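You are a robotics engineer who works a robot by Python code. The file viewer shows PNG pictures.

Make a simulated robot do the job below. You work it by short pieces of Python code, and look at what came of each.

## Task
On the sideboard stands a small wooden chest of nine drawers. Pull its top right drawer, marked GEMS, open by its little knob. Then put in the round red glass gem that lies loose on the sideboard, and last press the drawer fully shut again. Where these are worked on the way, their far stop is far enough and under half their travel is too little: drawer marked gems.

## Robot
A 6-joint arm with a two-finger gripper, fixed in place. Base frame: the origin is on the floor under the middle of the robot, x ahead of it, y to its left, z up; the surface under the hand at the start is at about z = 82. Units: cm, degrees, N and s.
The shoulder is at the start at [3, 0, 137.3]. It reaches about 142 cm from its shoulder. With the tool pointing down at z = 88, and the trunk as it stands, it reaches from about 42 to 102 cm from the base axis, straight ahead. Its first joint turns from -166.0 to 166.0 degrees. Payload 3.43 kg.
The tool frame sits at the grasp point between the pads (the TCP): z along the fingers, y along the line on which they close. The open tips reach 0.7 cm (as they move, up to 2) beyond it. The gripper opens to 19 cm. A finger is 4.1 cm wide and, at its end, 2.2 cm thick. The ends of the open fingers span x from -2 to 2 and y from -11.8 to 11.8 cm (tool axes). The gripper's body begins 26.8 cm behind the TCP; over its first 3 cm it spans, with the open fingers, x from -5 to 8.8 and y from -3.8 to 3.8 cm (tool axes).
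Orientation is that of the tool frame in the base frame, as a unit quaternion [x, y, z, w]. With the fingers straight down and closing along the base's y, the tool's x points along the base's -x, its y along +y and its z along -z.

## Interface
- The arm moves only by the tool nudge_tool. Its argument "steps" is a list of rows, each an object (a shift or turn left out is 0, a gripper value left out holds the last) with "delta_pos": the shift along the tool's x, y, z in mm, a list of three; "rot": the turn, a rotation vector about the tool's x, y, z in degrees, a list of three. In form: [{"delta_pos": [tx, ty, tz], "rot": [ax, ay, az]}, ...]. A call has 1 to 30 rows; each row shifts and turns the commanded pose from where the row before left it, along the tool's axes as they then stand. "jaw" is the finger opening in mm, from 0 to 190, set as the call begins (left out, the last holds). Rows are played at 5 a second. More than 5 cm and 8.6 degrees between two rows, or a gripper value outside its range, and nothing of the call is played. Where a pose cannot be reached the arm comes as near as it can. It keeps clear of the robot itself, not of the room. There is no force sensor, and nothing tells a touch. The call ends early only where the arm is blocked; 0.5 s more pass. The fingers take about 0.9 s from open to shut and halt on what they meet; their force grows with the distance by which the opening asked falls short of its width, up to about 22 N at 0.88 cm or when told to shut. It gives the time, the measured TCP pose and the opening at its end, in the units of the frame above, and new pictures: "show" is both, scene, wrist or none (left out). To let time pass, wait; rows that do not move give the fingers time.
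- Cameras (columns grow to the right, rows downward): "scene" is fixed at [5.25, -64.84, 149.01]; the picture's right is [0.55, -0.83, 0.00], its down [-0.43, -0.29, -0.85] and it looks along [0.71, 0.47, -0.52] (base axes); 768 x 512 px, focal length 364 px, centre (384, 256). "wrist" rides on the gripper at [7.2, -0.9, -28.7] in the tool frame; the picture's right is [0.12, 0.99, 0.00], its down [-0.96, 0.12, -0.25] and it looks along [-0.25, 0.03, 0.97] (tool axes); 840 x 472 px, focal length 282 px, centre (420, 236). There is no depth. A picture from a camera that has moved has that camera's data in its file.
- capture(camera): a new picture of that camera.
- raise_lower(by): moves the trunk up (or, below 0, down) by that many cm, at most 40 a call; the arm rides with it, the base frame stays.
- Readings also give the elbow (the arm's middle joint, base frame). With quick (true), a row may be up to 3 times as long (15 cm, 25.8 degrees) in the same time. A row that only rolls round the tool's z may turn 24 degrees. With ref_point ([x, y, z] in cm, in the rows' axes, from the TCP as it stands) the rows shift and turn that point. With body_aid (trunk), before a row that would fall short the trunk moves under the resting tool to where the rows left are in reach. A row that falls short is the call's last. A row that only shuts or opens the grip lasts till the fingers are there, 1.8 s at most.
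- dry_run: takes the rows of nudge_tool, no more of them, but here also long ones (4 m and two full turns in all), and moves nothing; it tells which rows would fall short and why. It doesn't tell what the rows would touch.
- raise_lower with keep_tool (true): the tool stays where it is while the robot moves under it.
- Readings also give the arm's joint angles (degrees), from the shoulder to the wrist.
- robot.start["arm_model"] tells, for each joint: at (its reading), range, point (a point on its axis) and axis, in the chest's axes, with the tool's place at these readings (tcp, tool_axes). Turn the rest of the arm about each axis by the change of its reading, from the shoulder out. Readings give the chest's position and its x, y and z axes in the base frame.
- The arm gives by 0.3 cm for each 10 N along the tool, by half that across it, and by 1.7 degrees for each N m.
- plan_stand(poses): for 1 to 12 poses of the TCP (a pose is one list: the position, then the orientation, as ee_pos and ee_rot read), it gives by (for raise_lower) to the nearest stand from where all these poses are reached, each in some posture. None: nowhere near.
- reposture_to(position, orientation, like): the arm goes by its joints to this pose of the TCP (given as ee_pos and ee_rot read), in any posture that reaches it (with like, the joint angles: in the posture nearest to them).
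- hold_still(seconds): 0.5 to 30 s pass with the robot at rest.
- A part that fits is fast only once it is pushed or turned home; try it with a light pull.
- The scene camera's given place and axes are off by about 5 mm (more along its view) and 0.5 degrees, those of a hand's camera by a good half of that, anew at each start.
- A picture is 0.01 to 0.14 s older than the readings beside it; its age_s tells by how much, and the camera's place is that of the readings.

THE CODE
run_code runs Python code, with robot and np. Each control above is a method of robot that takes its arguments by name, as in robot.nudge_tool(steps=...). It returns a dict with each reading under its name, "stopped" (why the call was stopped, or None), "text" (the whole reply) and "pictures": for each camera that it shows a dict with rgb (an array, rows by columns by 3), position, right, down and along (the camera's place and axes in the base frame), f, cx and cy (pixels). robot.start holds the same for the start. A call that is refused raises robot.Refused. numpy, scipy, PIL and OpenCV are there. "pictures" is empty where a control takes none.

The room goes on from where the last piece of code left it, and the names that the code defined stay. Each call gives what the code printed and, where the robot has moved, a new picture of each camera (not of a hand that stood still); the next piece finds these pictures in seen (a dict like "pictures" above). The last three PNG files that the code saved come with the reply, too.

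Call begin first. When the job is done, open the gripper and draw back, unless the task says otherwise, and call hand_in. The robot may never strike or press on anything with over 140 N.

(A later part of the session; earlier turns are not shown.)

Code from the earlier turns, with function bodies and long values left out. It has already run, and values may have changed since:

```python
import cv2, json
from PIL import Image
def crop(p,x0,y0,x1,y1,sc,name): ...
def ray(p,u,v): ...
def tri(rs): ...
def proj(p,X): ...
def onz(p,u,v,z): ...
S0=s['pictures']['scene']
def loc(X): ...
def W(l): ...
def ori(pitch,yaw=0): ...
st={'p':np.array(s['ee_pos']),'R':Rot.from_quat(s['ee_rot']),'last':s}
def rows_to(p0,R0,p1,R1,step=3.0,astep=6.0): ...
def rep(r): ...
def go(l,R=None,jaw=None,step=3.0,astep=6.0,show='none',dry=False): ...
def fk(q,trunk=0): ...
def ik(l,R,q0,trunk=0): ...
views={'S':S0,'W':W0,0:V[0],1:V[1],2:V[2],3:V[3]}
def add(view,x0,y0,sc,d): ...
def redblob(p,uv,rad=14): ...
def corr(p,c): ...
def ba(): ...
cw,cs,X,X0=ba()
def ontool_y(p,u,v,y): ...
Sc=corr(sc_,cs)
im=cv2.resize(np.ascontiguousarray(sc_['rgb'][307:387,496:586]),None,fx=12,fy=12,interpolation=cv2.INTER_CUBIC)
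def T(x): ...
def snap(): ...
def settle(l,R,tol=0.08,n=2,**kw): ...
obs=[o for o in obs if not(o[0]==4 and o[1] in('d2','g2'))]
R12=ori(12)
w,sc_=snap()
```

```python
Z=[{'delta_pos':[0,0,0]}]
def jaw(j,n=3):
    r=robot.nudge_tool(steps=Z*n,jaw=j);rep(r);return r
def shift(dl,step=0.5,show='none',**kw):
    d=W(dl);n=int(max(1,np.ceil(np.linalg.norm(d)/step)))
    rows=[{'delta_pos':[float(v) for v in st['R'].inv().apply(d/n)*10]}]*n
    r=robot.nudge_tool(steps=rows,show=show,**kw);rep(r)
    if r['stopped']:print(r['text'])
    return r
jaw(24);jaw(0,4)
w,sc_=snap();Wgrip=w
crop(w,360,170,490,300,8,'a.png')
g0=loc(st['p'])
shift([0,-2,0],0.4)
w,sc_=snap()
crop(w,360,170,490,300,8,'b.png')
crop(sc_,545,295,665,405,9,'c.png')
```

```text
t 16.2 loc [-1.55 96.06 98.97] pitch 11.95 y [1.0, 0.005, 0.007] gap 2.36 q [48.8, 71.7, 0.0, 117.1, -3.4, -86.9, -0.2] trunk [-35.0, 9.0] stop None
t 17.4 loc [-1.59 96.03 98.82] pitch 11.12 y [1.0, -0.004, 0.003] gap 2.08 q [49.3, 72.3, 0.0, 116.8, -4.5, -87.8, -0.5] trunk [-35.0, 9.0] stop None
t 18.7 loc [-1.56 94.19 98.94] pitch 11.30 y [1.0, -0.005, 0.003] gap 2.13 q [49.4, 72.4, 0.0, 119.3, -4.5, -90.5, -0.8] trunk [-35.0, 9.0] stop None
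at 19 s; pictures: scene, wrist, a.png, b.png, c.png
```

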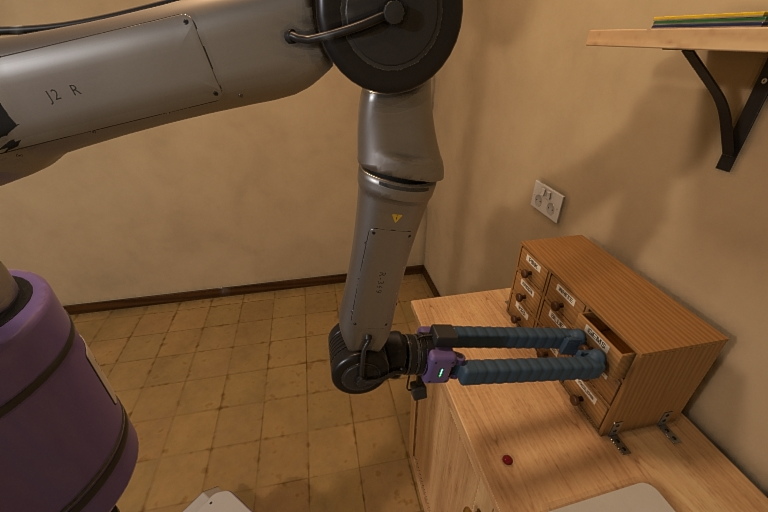

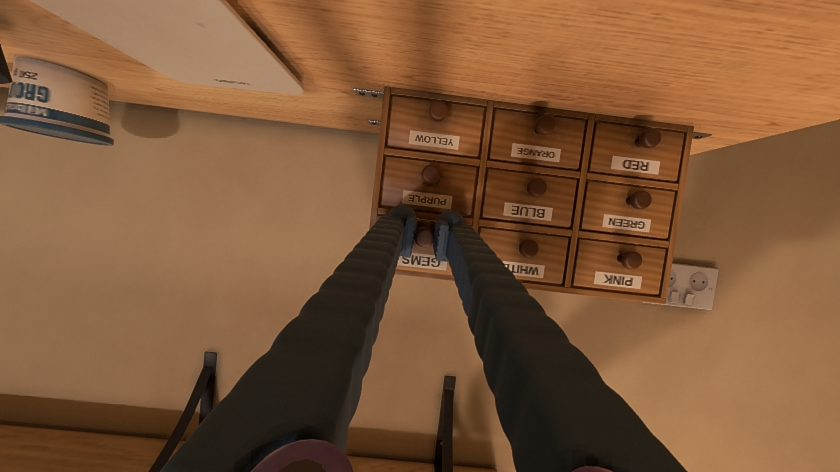

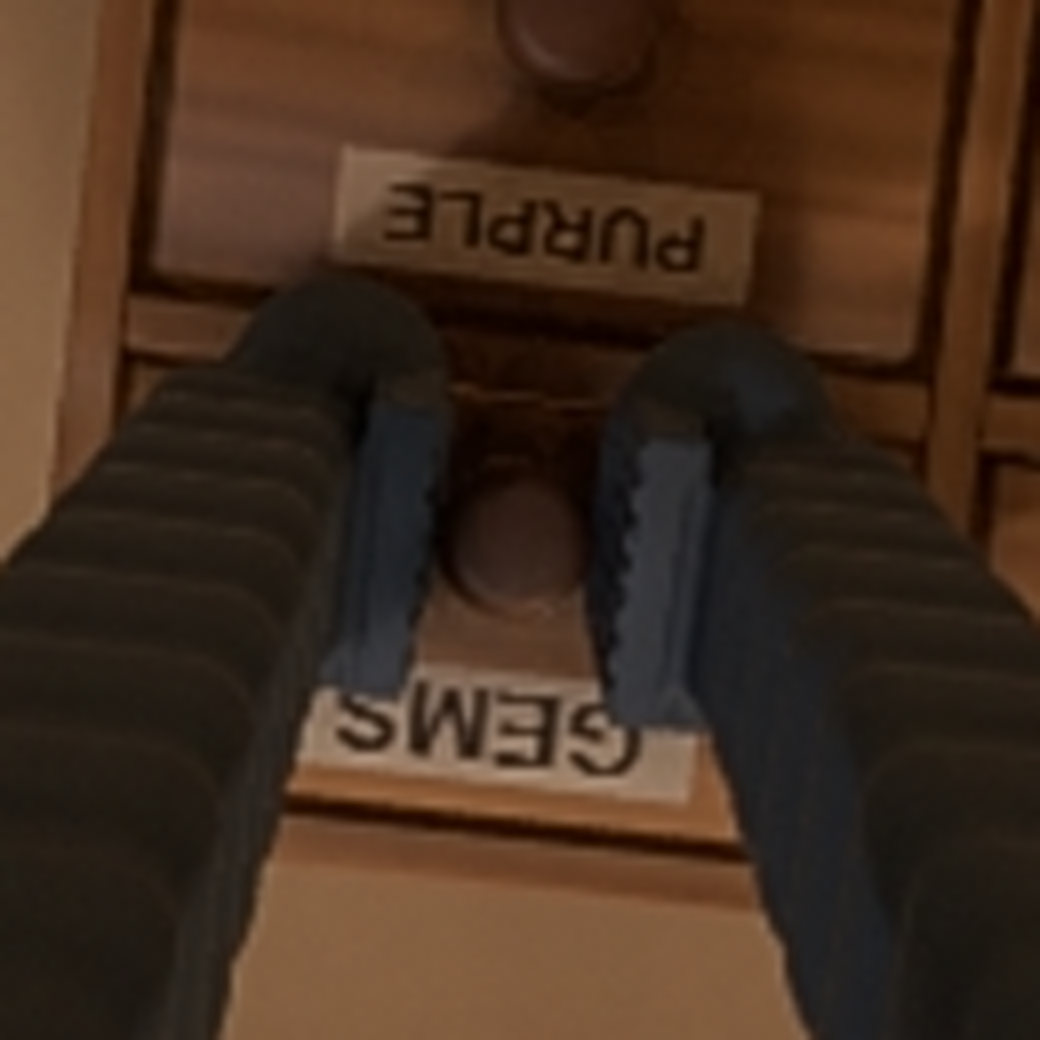

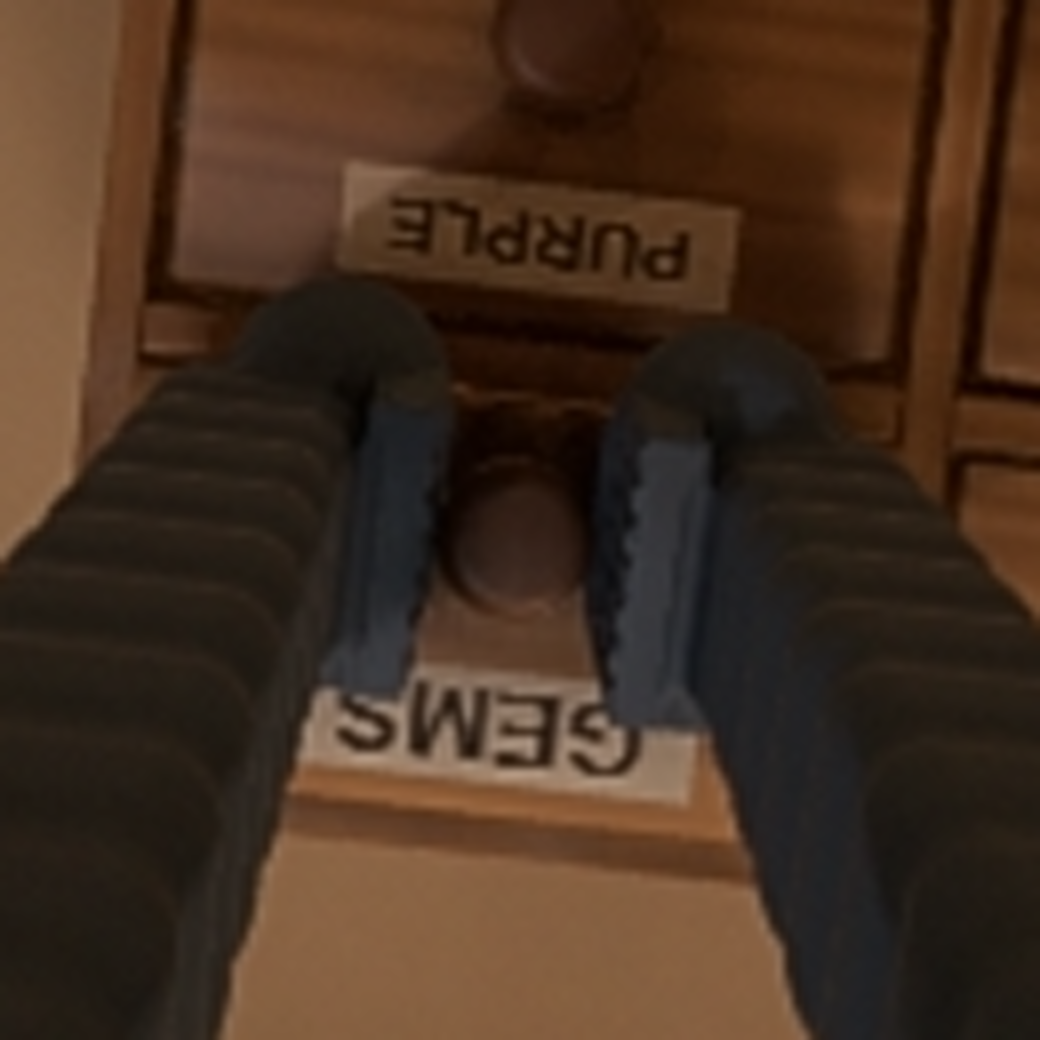

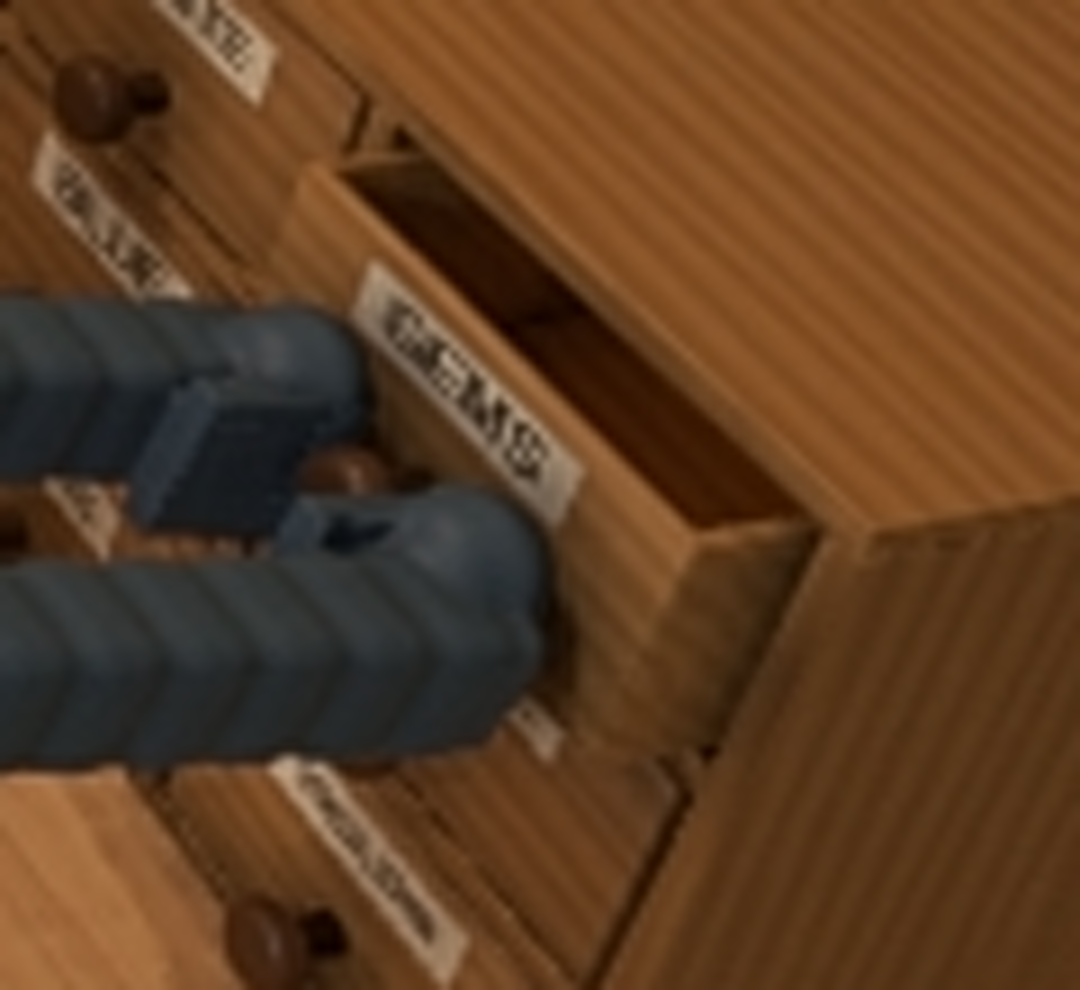

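```python
def label_pos(sc_):
    # travel of the GEMS label, by matching its warped image
    Sc=corr(sc_,cs); S0c=corr(S0,cs)
    A,Zz=np.meshgrid(np.linspace(-5.3,1.9,60),np.linspace(100.8,103.1,20))
    def samp(p,D):
        uv=np.array([proj(p,W([a,D,z])) for a,z in zip(A.ravel(),Zz.ravel())]).astype(np.float32)-.5
        g=p['rgb'].astype(np.float32)[...,2]
        x=cv2.remap(g,uv[:,0].reshape(A.shape).copy(),uv[:,1].reshape(A.shape).copy(),cv2.INTER_LINEAR).ravel()
        x=x-x.mean();return x/np.linalg.norm(x)
    ref=samp(S0c,98.5)
    ds=np.arange(-1,15,0.2);c=[ref@samp(Sc,98.5-d) for d in ds];d0=ds[np.argmax(c)]
    ds=d0+np.arange(-.2,.21,0.02);c=[ref@samp(Sc,98.5-d) for d in ds]
    return round(float(ds[np.argmax(c)]),2),round(float(max(c)),2)
print(label_pos(sc_))
for d in (2.5,2.5,1,1):
    l=loc(st['p'])
    shift([np.clip(-1.58-l[0],-.1,.1)*0.5,-d,np.clip(98.9-l[2],-.1,.1)*0.5],0.4)
    w,sc_=snap();tv=label_pos(sc_);print('hand',round(g0[1]-loc(st['p'])[1],2),'drawer',tv)
    if g0[1]-loc(st['p'])[1]-tv[0]>0.4:break
crop(w,360,170,490,300,8,'b.png')
crop(sc_,515,295,665,405,8,'c.png')
```

```text
(2.36, 0.91)
t 20.5 loc [-1.67 91.67 99.01] pitch 11.53 y [1.0, -0.002, 0.001] gap 2.13 q [49.6, 72.6, 0.0, 122.5, -4.7, -93.7, -1.1] trunk [-35.0, 9.0] stop None
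hand 4.36 drawer (4.82, 0.91)
t 22.1 loc [-1.63 89.13 98.86] pitch 11.60 y [1.0, 0.002, 0.003] gap 2.13 q [49.8, 73.1, 0.0, 125.5, -4.8, -97.1, -1.4] trunk [-35.0, 9.0] stop None
hand 6.9 drawer (7.34, 0.9)
t 23.0 loc [-1.68 88.16 98.94] pitch 11.70 y [1.0, -0.0, 0.004] gap 2.13 q [49.9, 73.3, 0.0, 126.8, -5.0, -98.4, -1.5] trunk [-35.0, 9.0] stop None
hand 7.88 drawer (8.38, 0.91)
t 24.0 loc [-1.7  87.04 98.9 ] pitch 11.70 y [1.0, -0.0, 0.004] gap 2.13 q [49.9, 73.6, 0.0, 127.9, -5.0, -99.9, -1.6] trunk [-35.0, 9.0] stop None
hand 8.99 drawer (9.38, 0.91)
at 24 s; pictures: scene, wrist, b.png, c.png
```

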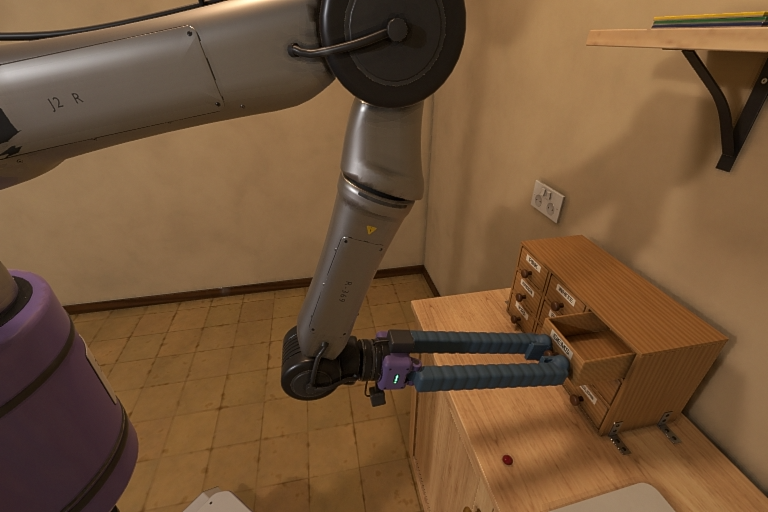

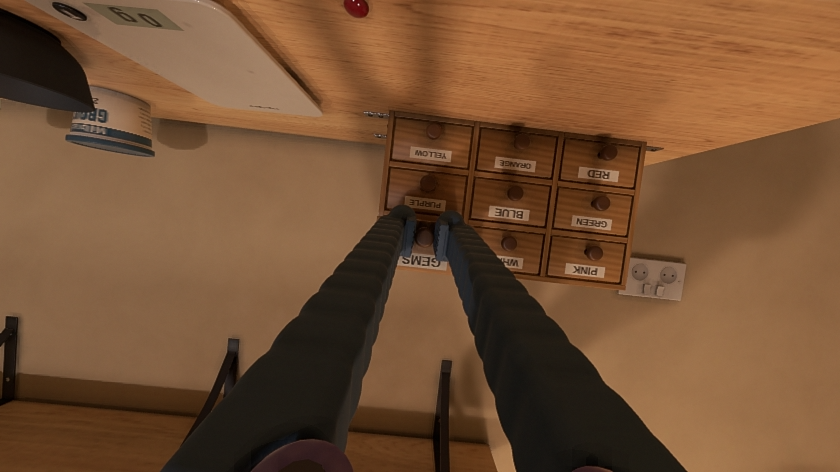

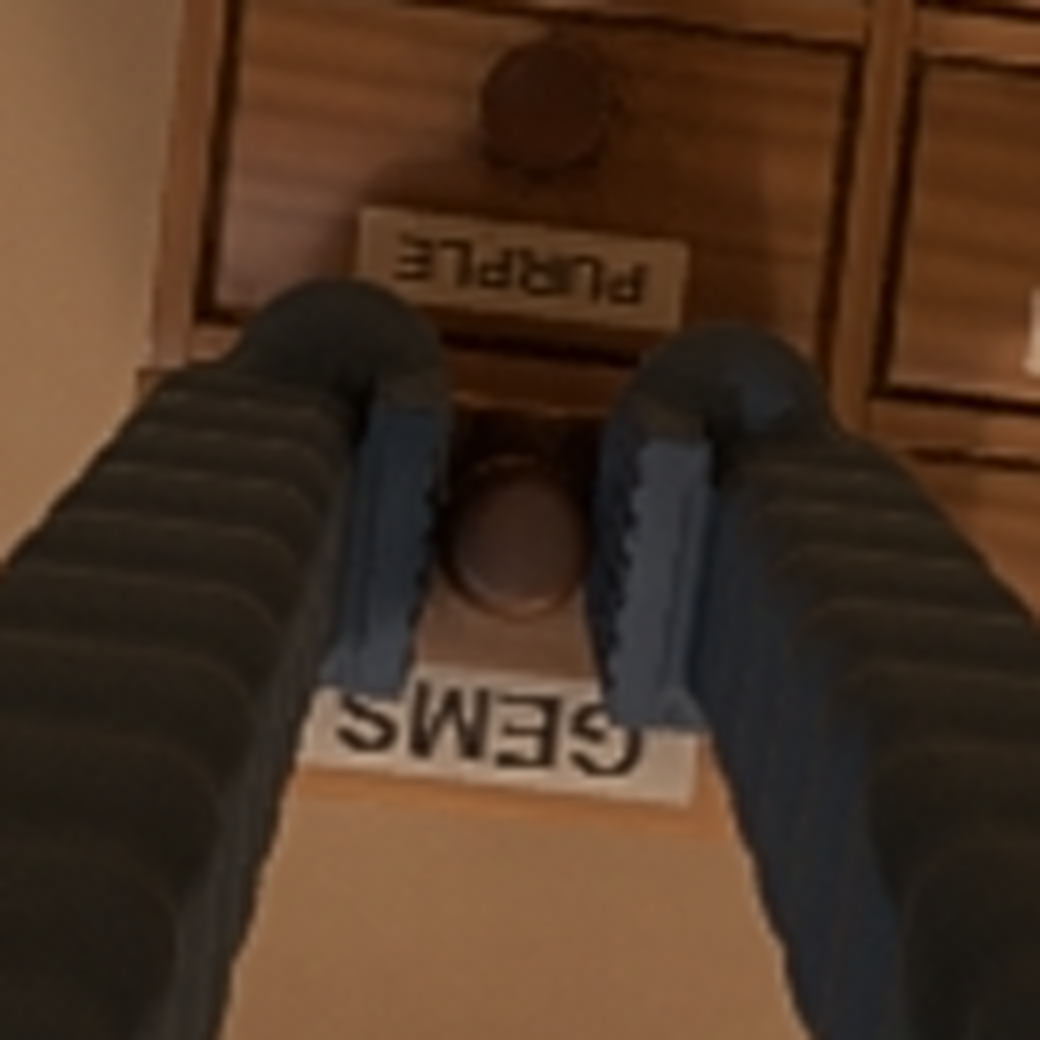

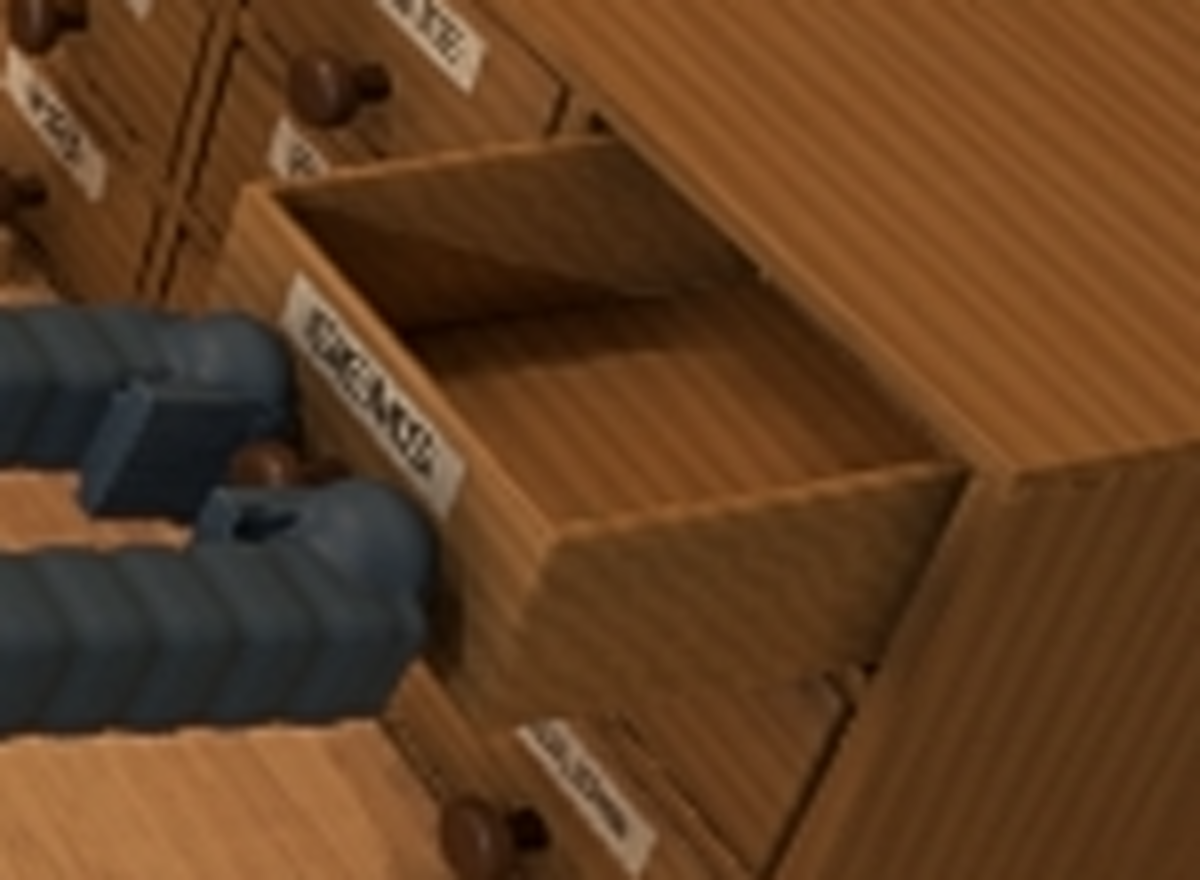

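```python
prev=label_pos(sc_)[0]
for i in range(6):
    shift([0,-0.5,0],0.25)
    w,sc_=snap();tv=label_pos(sc_);print('hand',round(g0[1]-loc(st['p'])[1],2),'drawer',tv)
    if tv[0]-prev<0.28:break
    prev=tv[0]
crop(w,360,170,490,300,8,'b.png')
crop(sc_,505,295,665,405,7,'c.png')
```

```text
t 24.8 loc [-1.68 86.72 98.84] pitch 11.52 y [1.0, 0.001, 0.004] gap 2.13 q [50.0, 73.8, 0.0, 128.4, -5.0, -100.6, -1.6] trunk [-35.0, 9.0] stop None
hand 9.31 drawer (9.8, 0.91)
t 25.7 loc [-1.65 86.03 98.77] pitch 11.55 y [1.0, -0.0, 0.005] gap 2.13 q [50.1, 73.9, 0.0, 129.1, -5.1, -101.4, -1.7] trunk [-35.0, 9.0] stop None
hand 10.01 drawer (10.42, 0.91)
t 26.4 loc [-1.55 85.67 98.84] pitch 11.58 y [1.0, 0.001, 0.007] gap 2.13 q [50.1, 74.1, 0.0, 129.5, -5.2, -102.0, -1.8] trunk [-35.0, 9.0] stop None
hand 10.37 drawer (10.84, 0.91)
t 27.1 loc [-1.62 85.23 98.91] pitch 11.58 y [1.0, 0.001, 0.007] gap 2.13 q [50.2, 74.2, 0.0, 130.0, -5.2, -102.6, -1.9] trunk [-35.0, 9.0] stop None
hand 10.8 drawer (11.26, 0.91)
t 27.9 loc [-1.63 84.63 98.95] pitch 11.55 y [1.0, -0.0, 0.005] gap 2.13 q [50.2, 74.4, 0.0, 130.7, -5.3, -103.4, -2.0] trunk [-35.0, 9.0] stop None
hand 11.41 drawer (11.84, 0.89)
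t 28.6 loc [-1.59 84.21 98.88] pitch 11.58 y [1.0, 0.001, 0.007] gap 2.13 q [50.3, 74.6, 0.0, 131.3, -5.4, -104.2, -2.1] trunk [-35.0, 9.0] stop None
hand 11.82 drawer (12.36, 0.91)
at 29 s; pictures: scene, wrist, b.png, c.png
```

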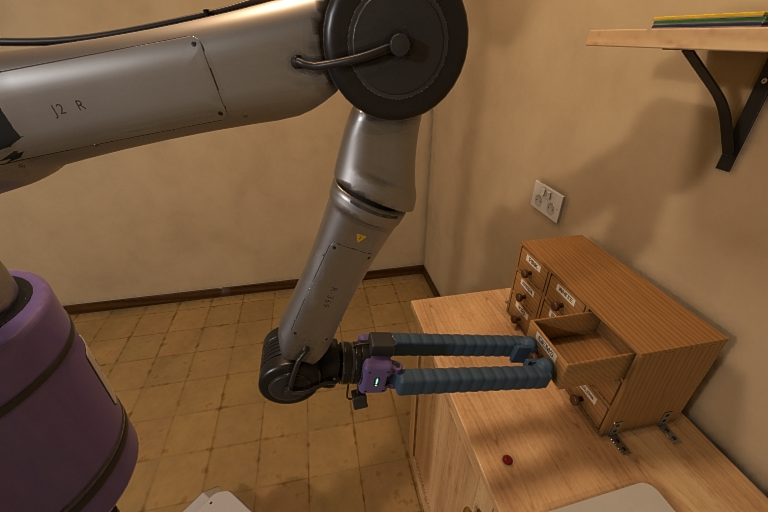

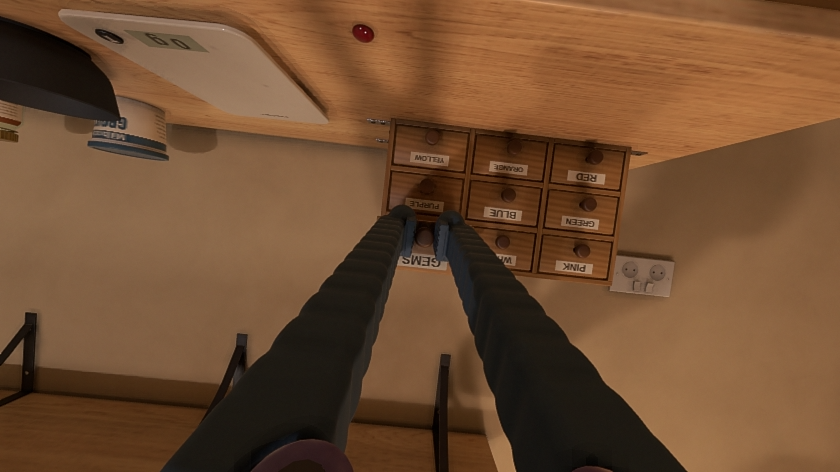

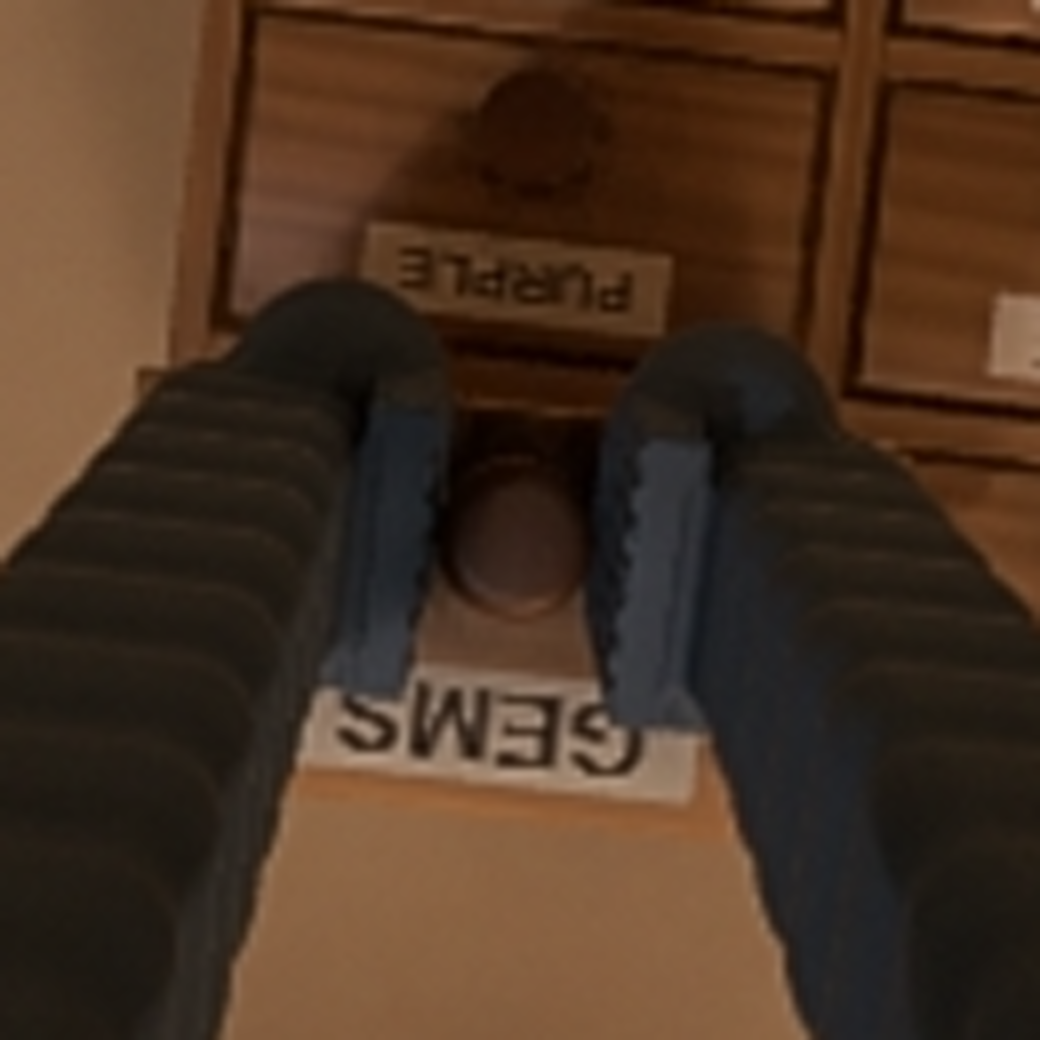

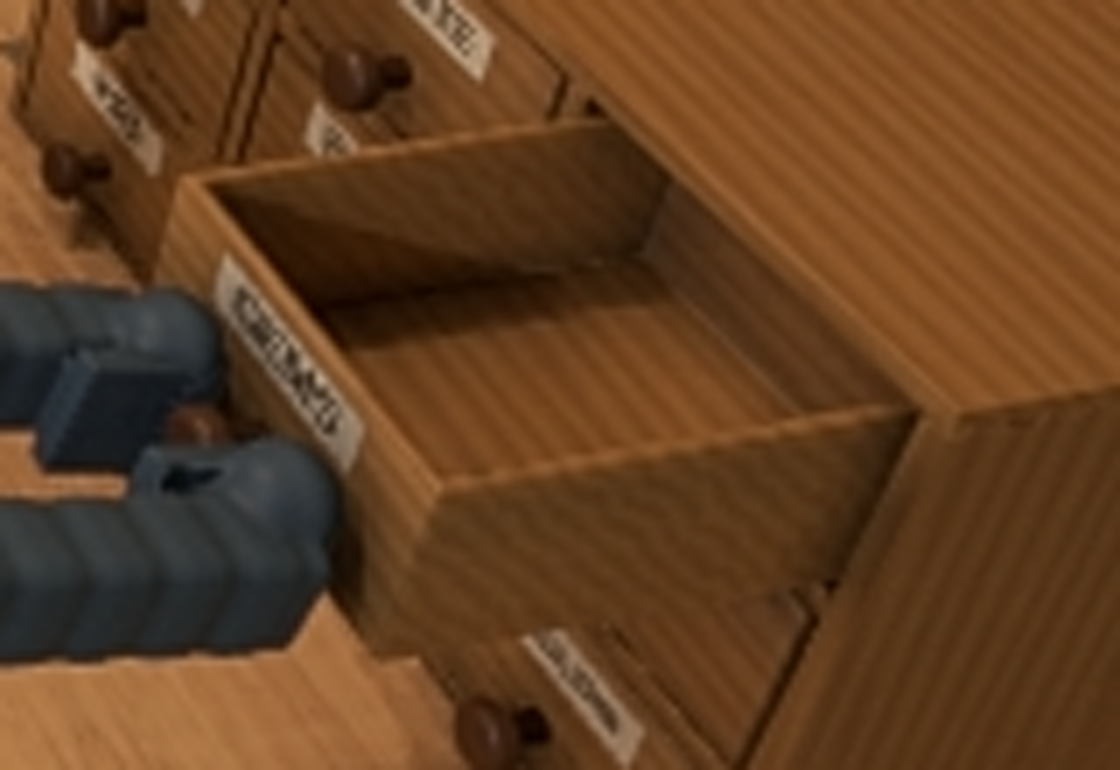

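```python
Wside=w
crop(w,335,10,395,60,16,'a.png')
jaw(42,4)
shift([0,-3.5,0],0.7)
go([-1.0,81,108],ori(25),step=1.5,astep=3)
go([2.1,80,110],ori(30),step=1.5)
go([2.1,78,108],ori(90),dry=True,astep=4)
w,sc_=snap();print(label_pos(sc_))
```

```text
t 29.8 loc [-1.44 84.15 99.03] pitch 12.02 y [1.0, 0.002, 0.006] gap 4.27 q [50.0, 74.1, 0.0, 131.6, -5.1, -103.5, -1.8] trunk [-35.0, 9.0] stop None
t 31.3 loc [-1.21 80.65 99.2 ] pitch 12.20 y [1.0, 0.001, 0.007] gap 4.27 q [50.3, 75.5, 0.0, 135.5, -5.6, -108.6, -2.5] trunk [-35.0, 9.0] stop None
t 32.9 loc [ -1.16  81.01 107.9 ] pitch 24.89 y [1.0, 0.002, -0.001] gap 4.27 q [49.5, 52.6, 0.0, 142.2, -4.0, -79.9, -1.2] trunk [-35.0, 9.0] stop None
t 33.9 loc [  2.2   80.08 110.14] pitch 29.84 y [1.0, -0.002, -0.002] gap 4.27 q [44.9, 45.5, 0.0, 143.1, 0.2, -68.8, -0.1] trunk [-35.0, 9.0] stop None
every row is in reach
(12.24, 0.94)
at 34 s; pictures: scene, wrist, a.png
```

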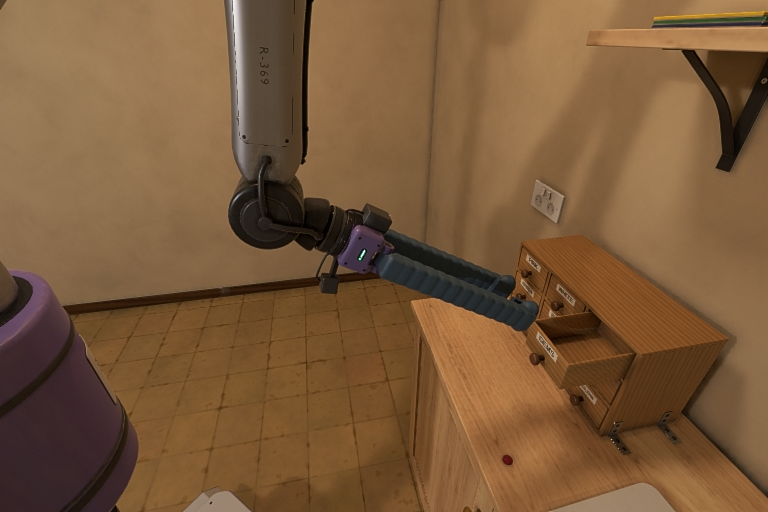

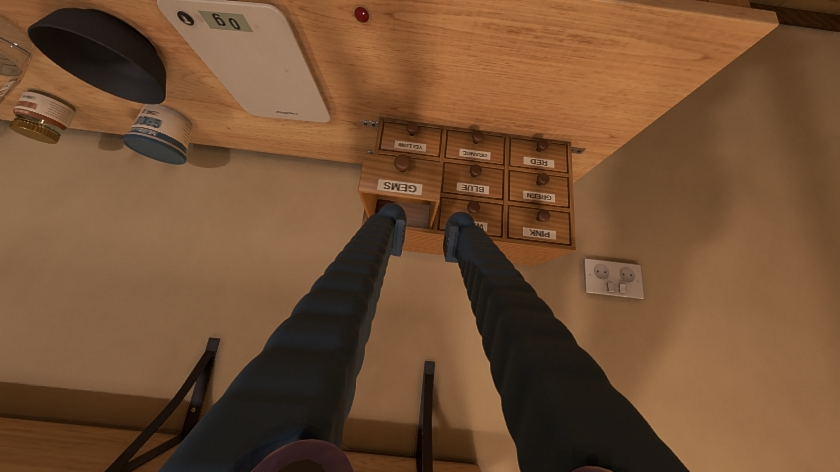

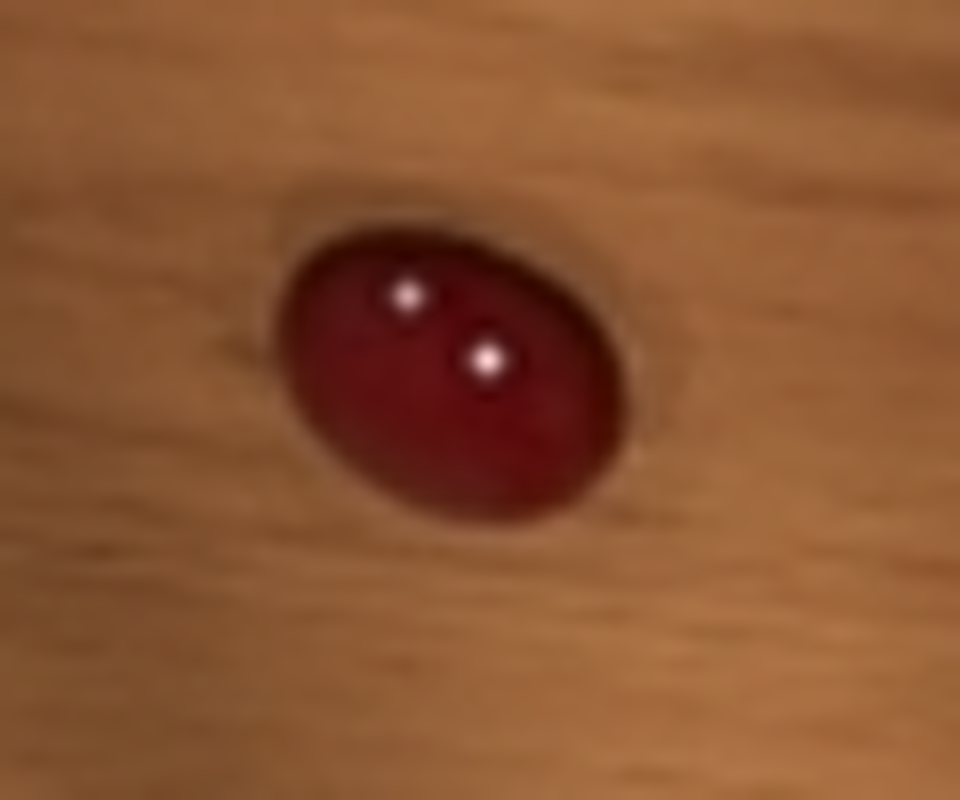

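```python
go([2.1,78,108],ori(90),astep=4)
go([-1.6,78,108],ori(90),jaw=120)
Wtop,_=snap()
Image.fromarray(Wtop['rgb']).save('a.png')
Rv=ori(90,-72)
print(loc(Rv.apply([1,0,0])))
go([-8,68,125],ori(90,-20),jaw=18)
go([-22,56,143],Rv,dry=True)
```

```text
t 37.6 loc [  1.96  77.94 107.9 ] pitch 90.26 y [1.0, 0.002, 0.0] gap 4.27 q [45.2, 42.5, 0.0, 91.6, 0.0, 46.1, -0.1] trunk [-35.0, 9.0] stop None
t 38.4 loc [ -1.6   77.75 108.06] pitch 89.62 y [1.0, 0.003, 0.005] gap 12.01 q [48.2, 42.2, 0.0, 92.1, 0.7, 45.3, -3.6] trunk [-35.0, 9.0] stop None
[ 0.95 -0.31 -0.  ]
t 40.3 loc [ -8.18  68.13 124.98] pitch 89.98 y [0.941, 0.339, -0.002] gap 1.8 q [53.7, 25.3, 0.0, 98.5, -0.2, 56.1, 11.2] trunk [-35.0, 9.0] stop None
every row is in reach
at 40 s; pictures: scene, wrist, a.png
```

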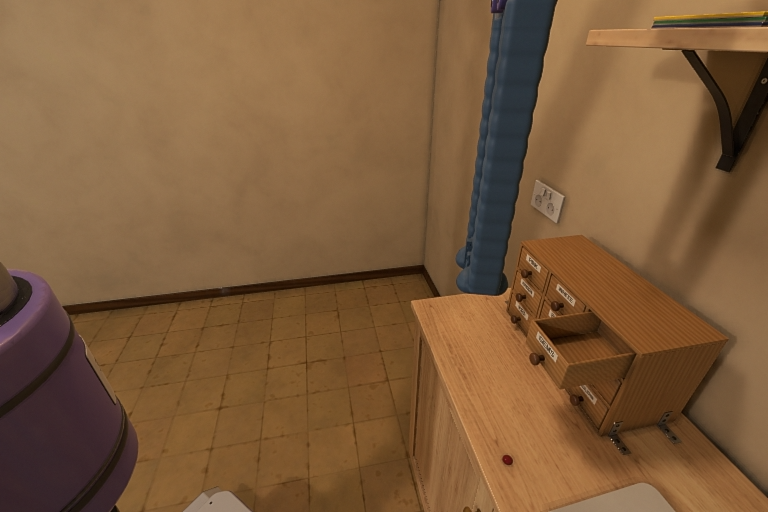

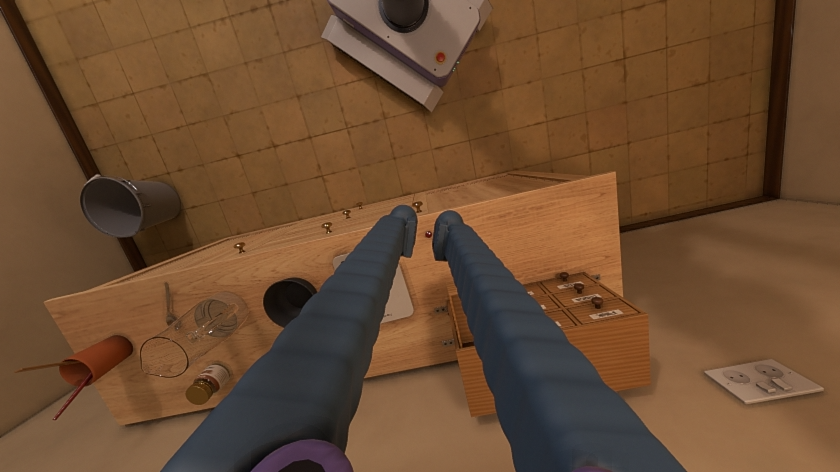

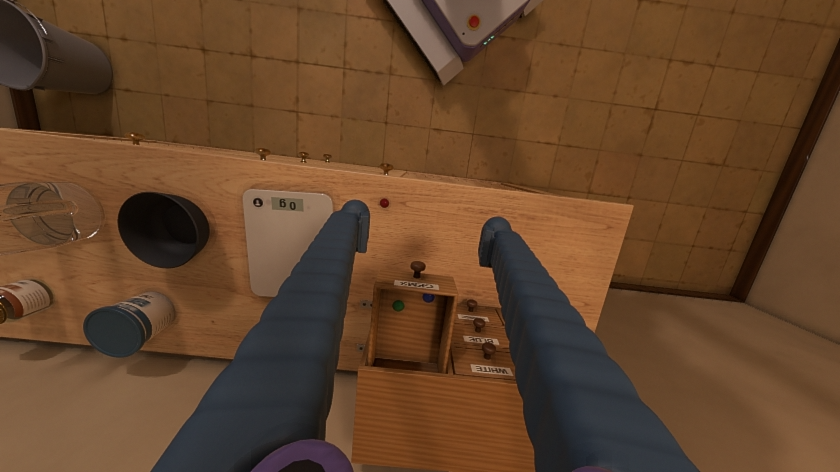

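```python
Rv=ori(90,72)
go([-22,56,143],Rv,dry=True)
go([-22,56,143],Rv)
w,sc_=snap();Sprof=sc_
u,v=proj(corr(sc_,cs),st['p']).astype(int);print(u,v)
crop(sc_,u-110,max(v-90,0),u+110,v+70,5,'a.png')
crop(Wtop,350,250,470,385,8,'b.png')
```

```text
every row is in reach
t 44.0 loc [-21.84  56.05 143.08] pitch 90.23 y [0.312, -0.95, 0.005] gap 1.8 q [69.0, 12.4, 0.0, 93.4, 0.0, 74.5, -95.8] trunk [-35.0, 9.0] stop None
424 154
at 44 s; pictures: scene, wrist, a.png, b.png
```

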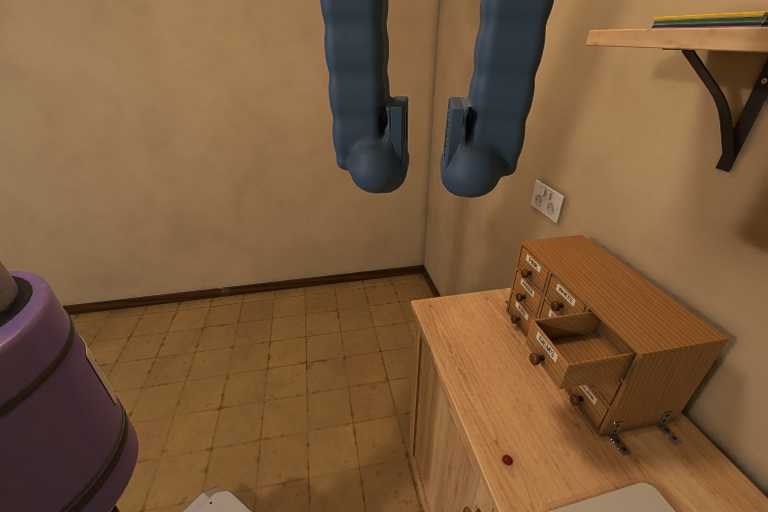

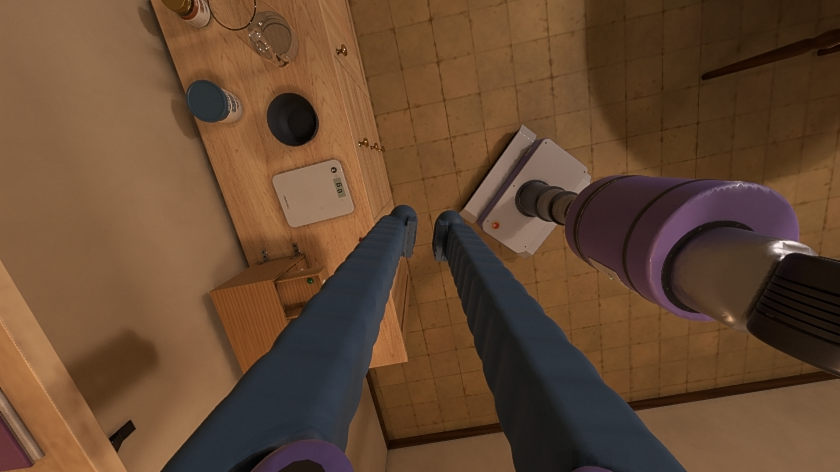

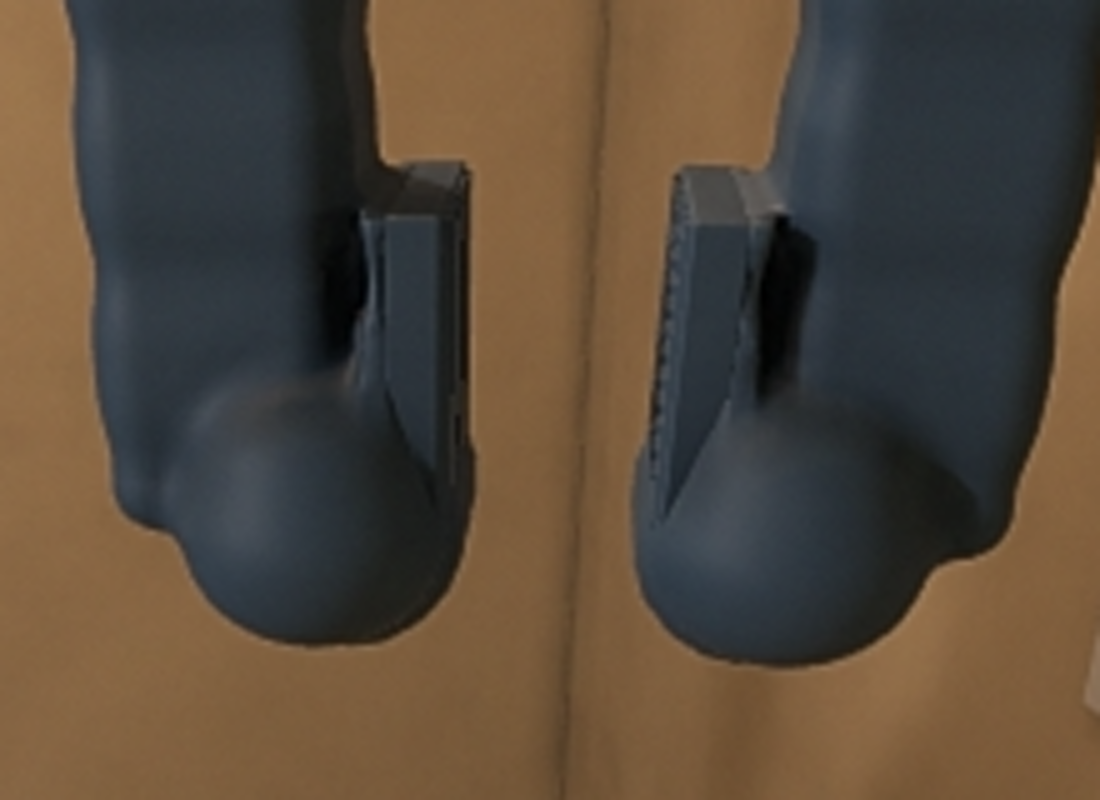

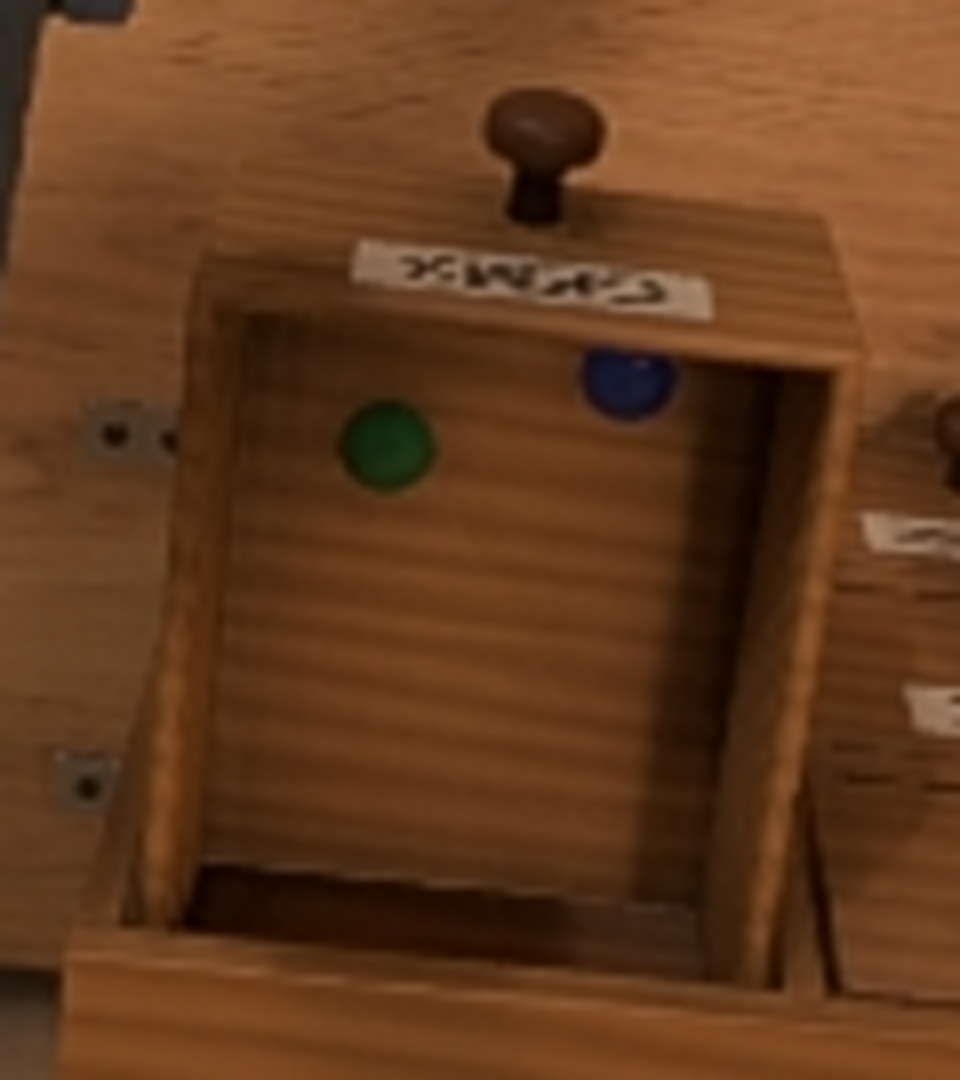

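```python
R90=ori(90)
go([-9,72,118],R90,jaw=40)
go([-9,78.5,100],R90)
go([-9,78.5,88],R90,step=2)
settle([-9,78.5,88],R90)
w,sc_=snap();Wg1=w
crop(w,365,180,485,300,9,'a.png')
crop(sc_,470,400,570,500,10,'b.png')
print(proj(corr(w,cw),X['gem']),redblob(w,proj(corr(w,cw),X['gem']),12))
```

```text
t 47.0 loc [ -9.19  72.2  118.  ] pitch 90.34 y [1.0, -0.001, -0.007] gap 3.99 q [54.0, 32.6, 0.0, 95.9, -0.5, 51.7, -8.7] trunk [-35.0, 9.0] stop None
t 48.9 loc [-8.98 78.32 99.93] pitch 90.11 y [1.0, -0.001, -0.001] gap 3.99 q [53.3, 48.7, 0.0, 91.0, 0.1, 40.3, -8.6] trunk [-35.0, 9.0] stop None
t 50.5 loc [-8.72 78.67 88.03] pitch 89.79 y [1.0, -0.003, 0.002] gap 3.99 q [53.1, 57.8, 0.0, 90.3, 0.1, 31.7, -8.4] trunk [-35.0, 9.0] stop None
t 51.0 loc [-9.11 78.52 88.03] pitch 89.89 y [1.0, 0.005, 0.001] gap 3.99 q [53.4, 57.7, 0.0, 90.7, 0.2, 31.4, -8.2] trunk [-35.0, 9.0] stop None
t 51.7 loc [-8.96 78.47 88.02] pitch 89.89 y [1.0, -0.003, 0.001] gap 3.99 q [53.3, 57.7, 0.0, 90.7, 0.1, 31.4, -8.5] trunk [-35.0, 9.0] stop None
[424.24 227.84] (np.float64(423.83986928104576), np.float64(227.80718954248366), np.float64(13.957279475043833))
at 52 s; pictures: scene, wrist, a.png, b.png
```

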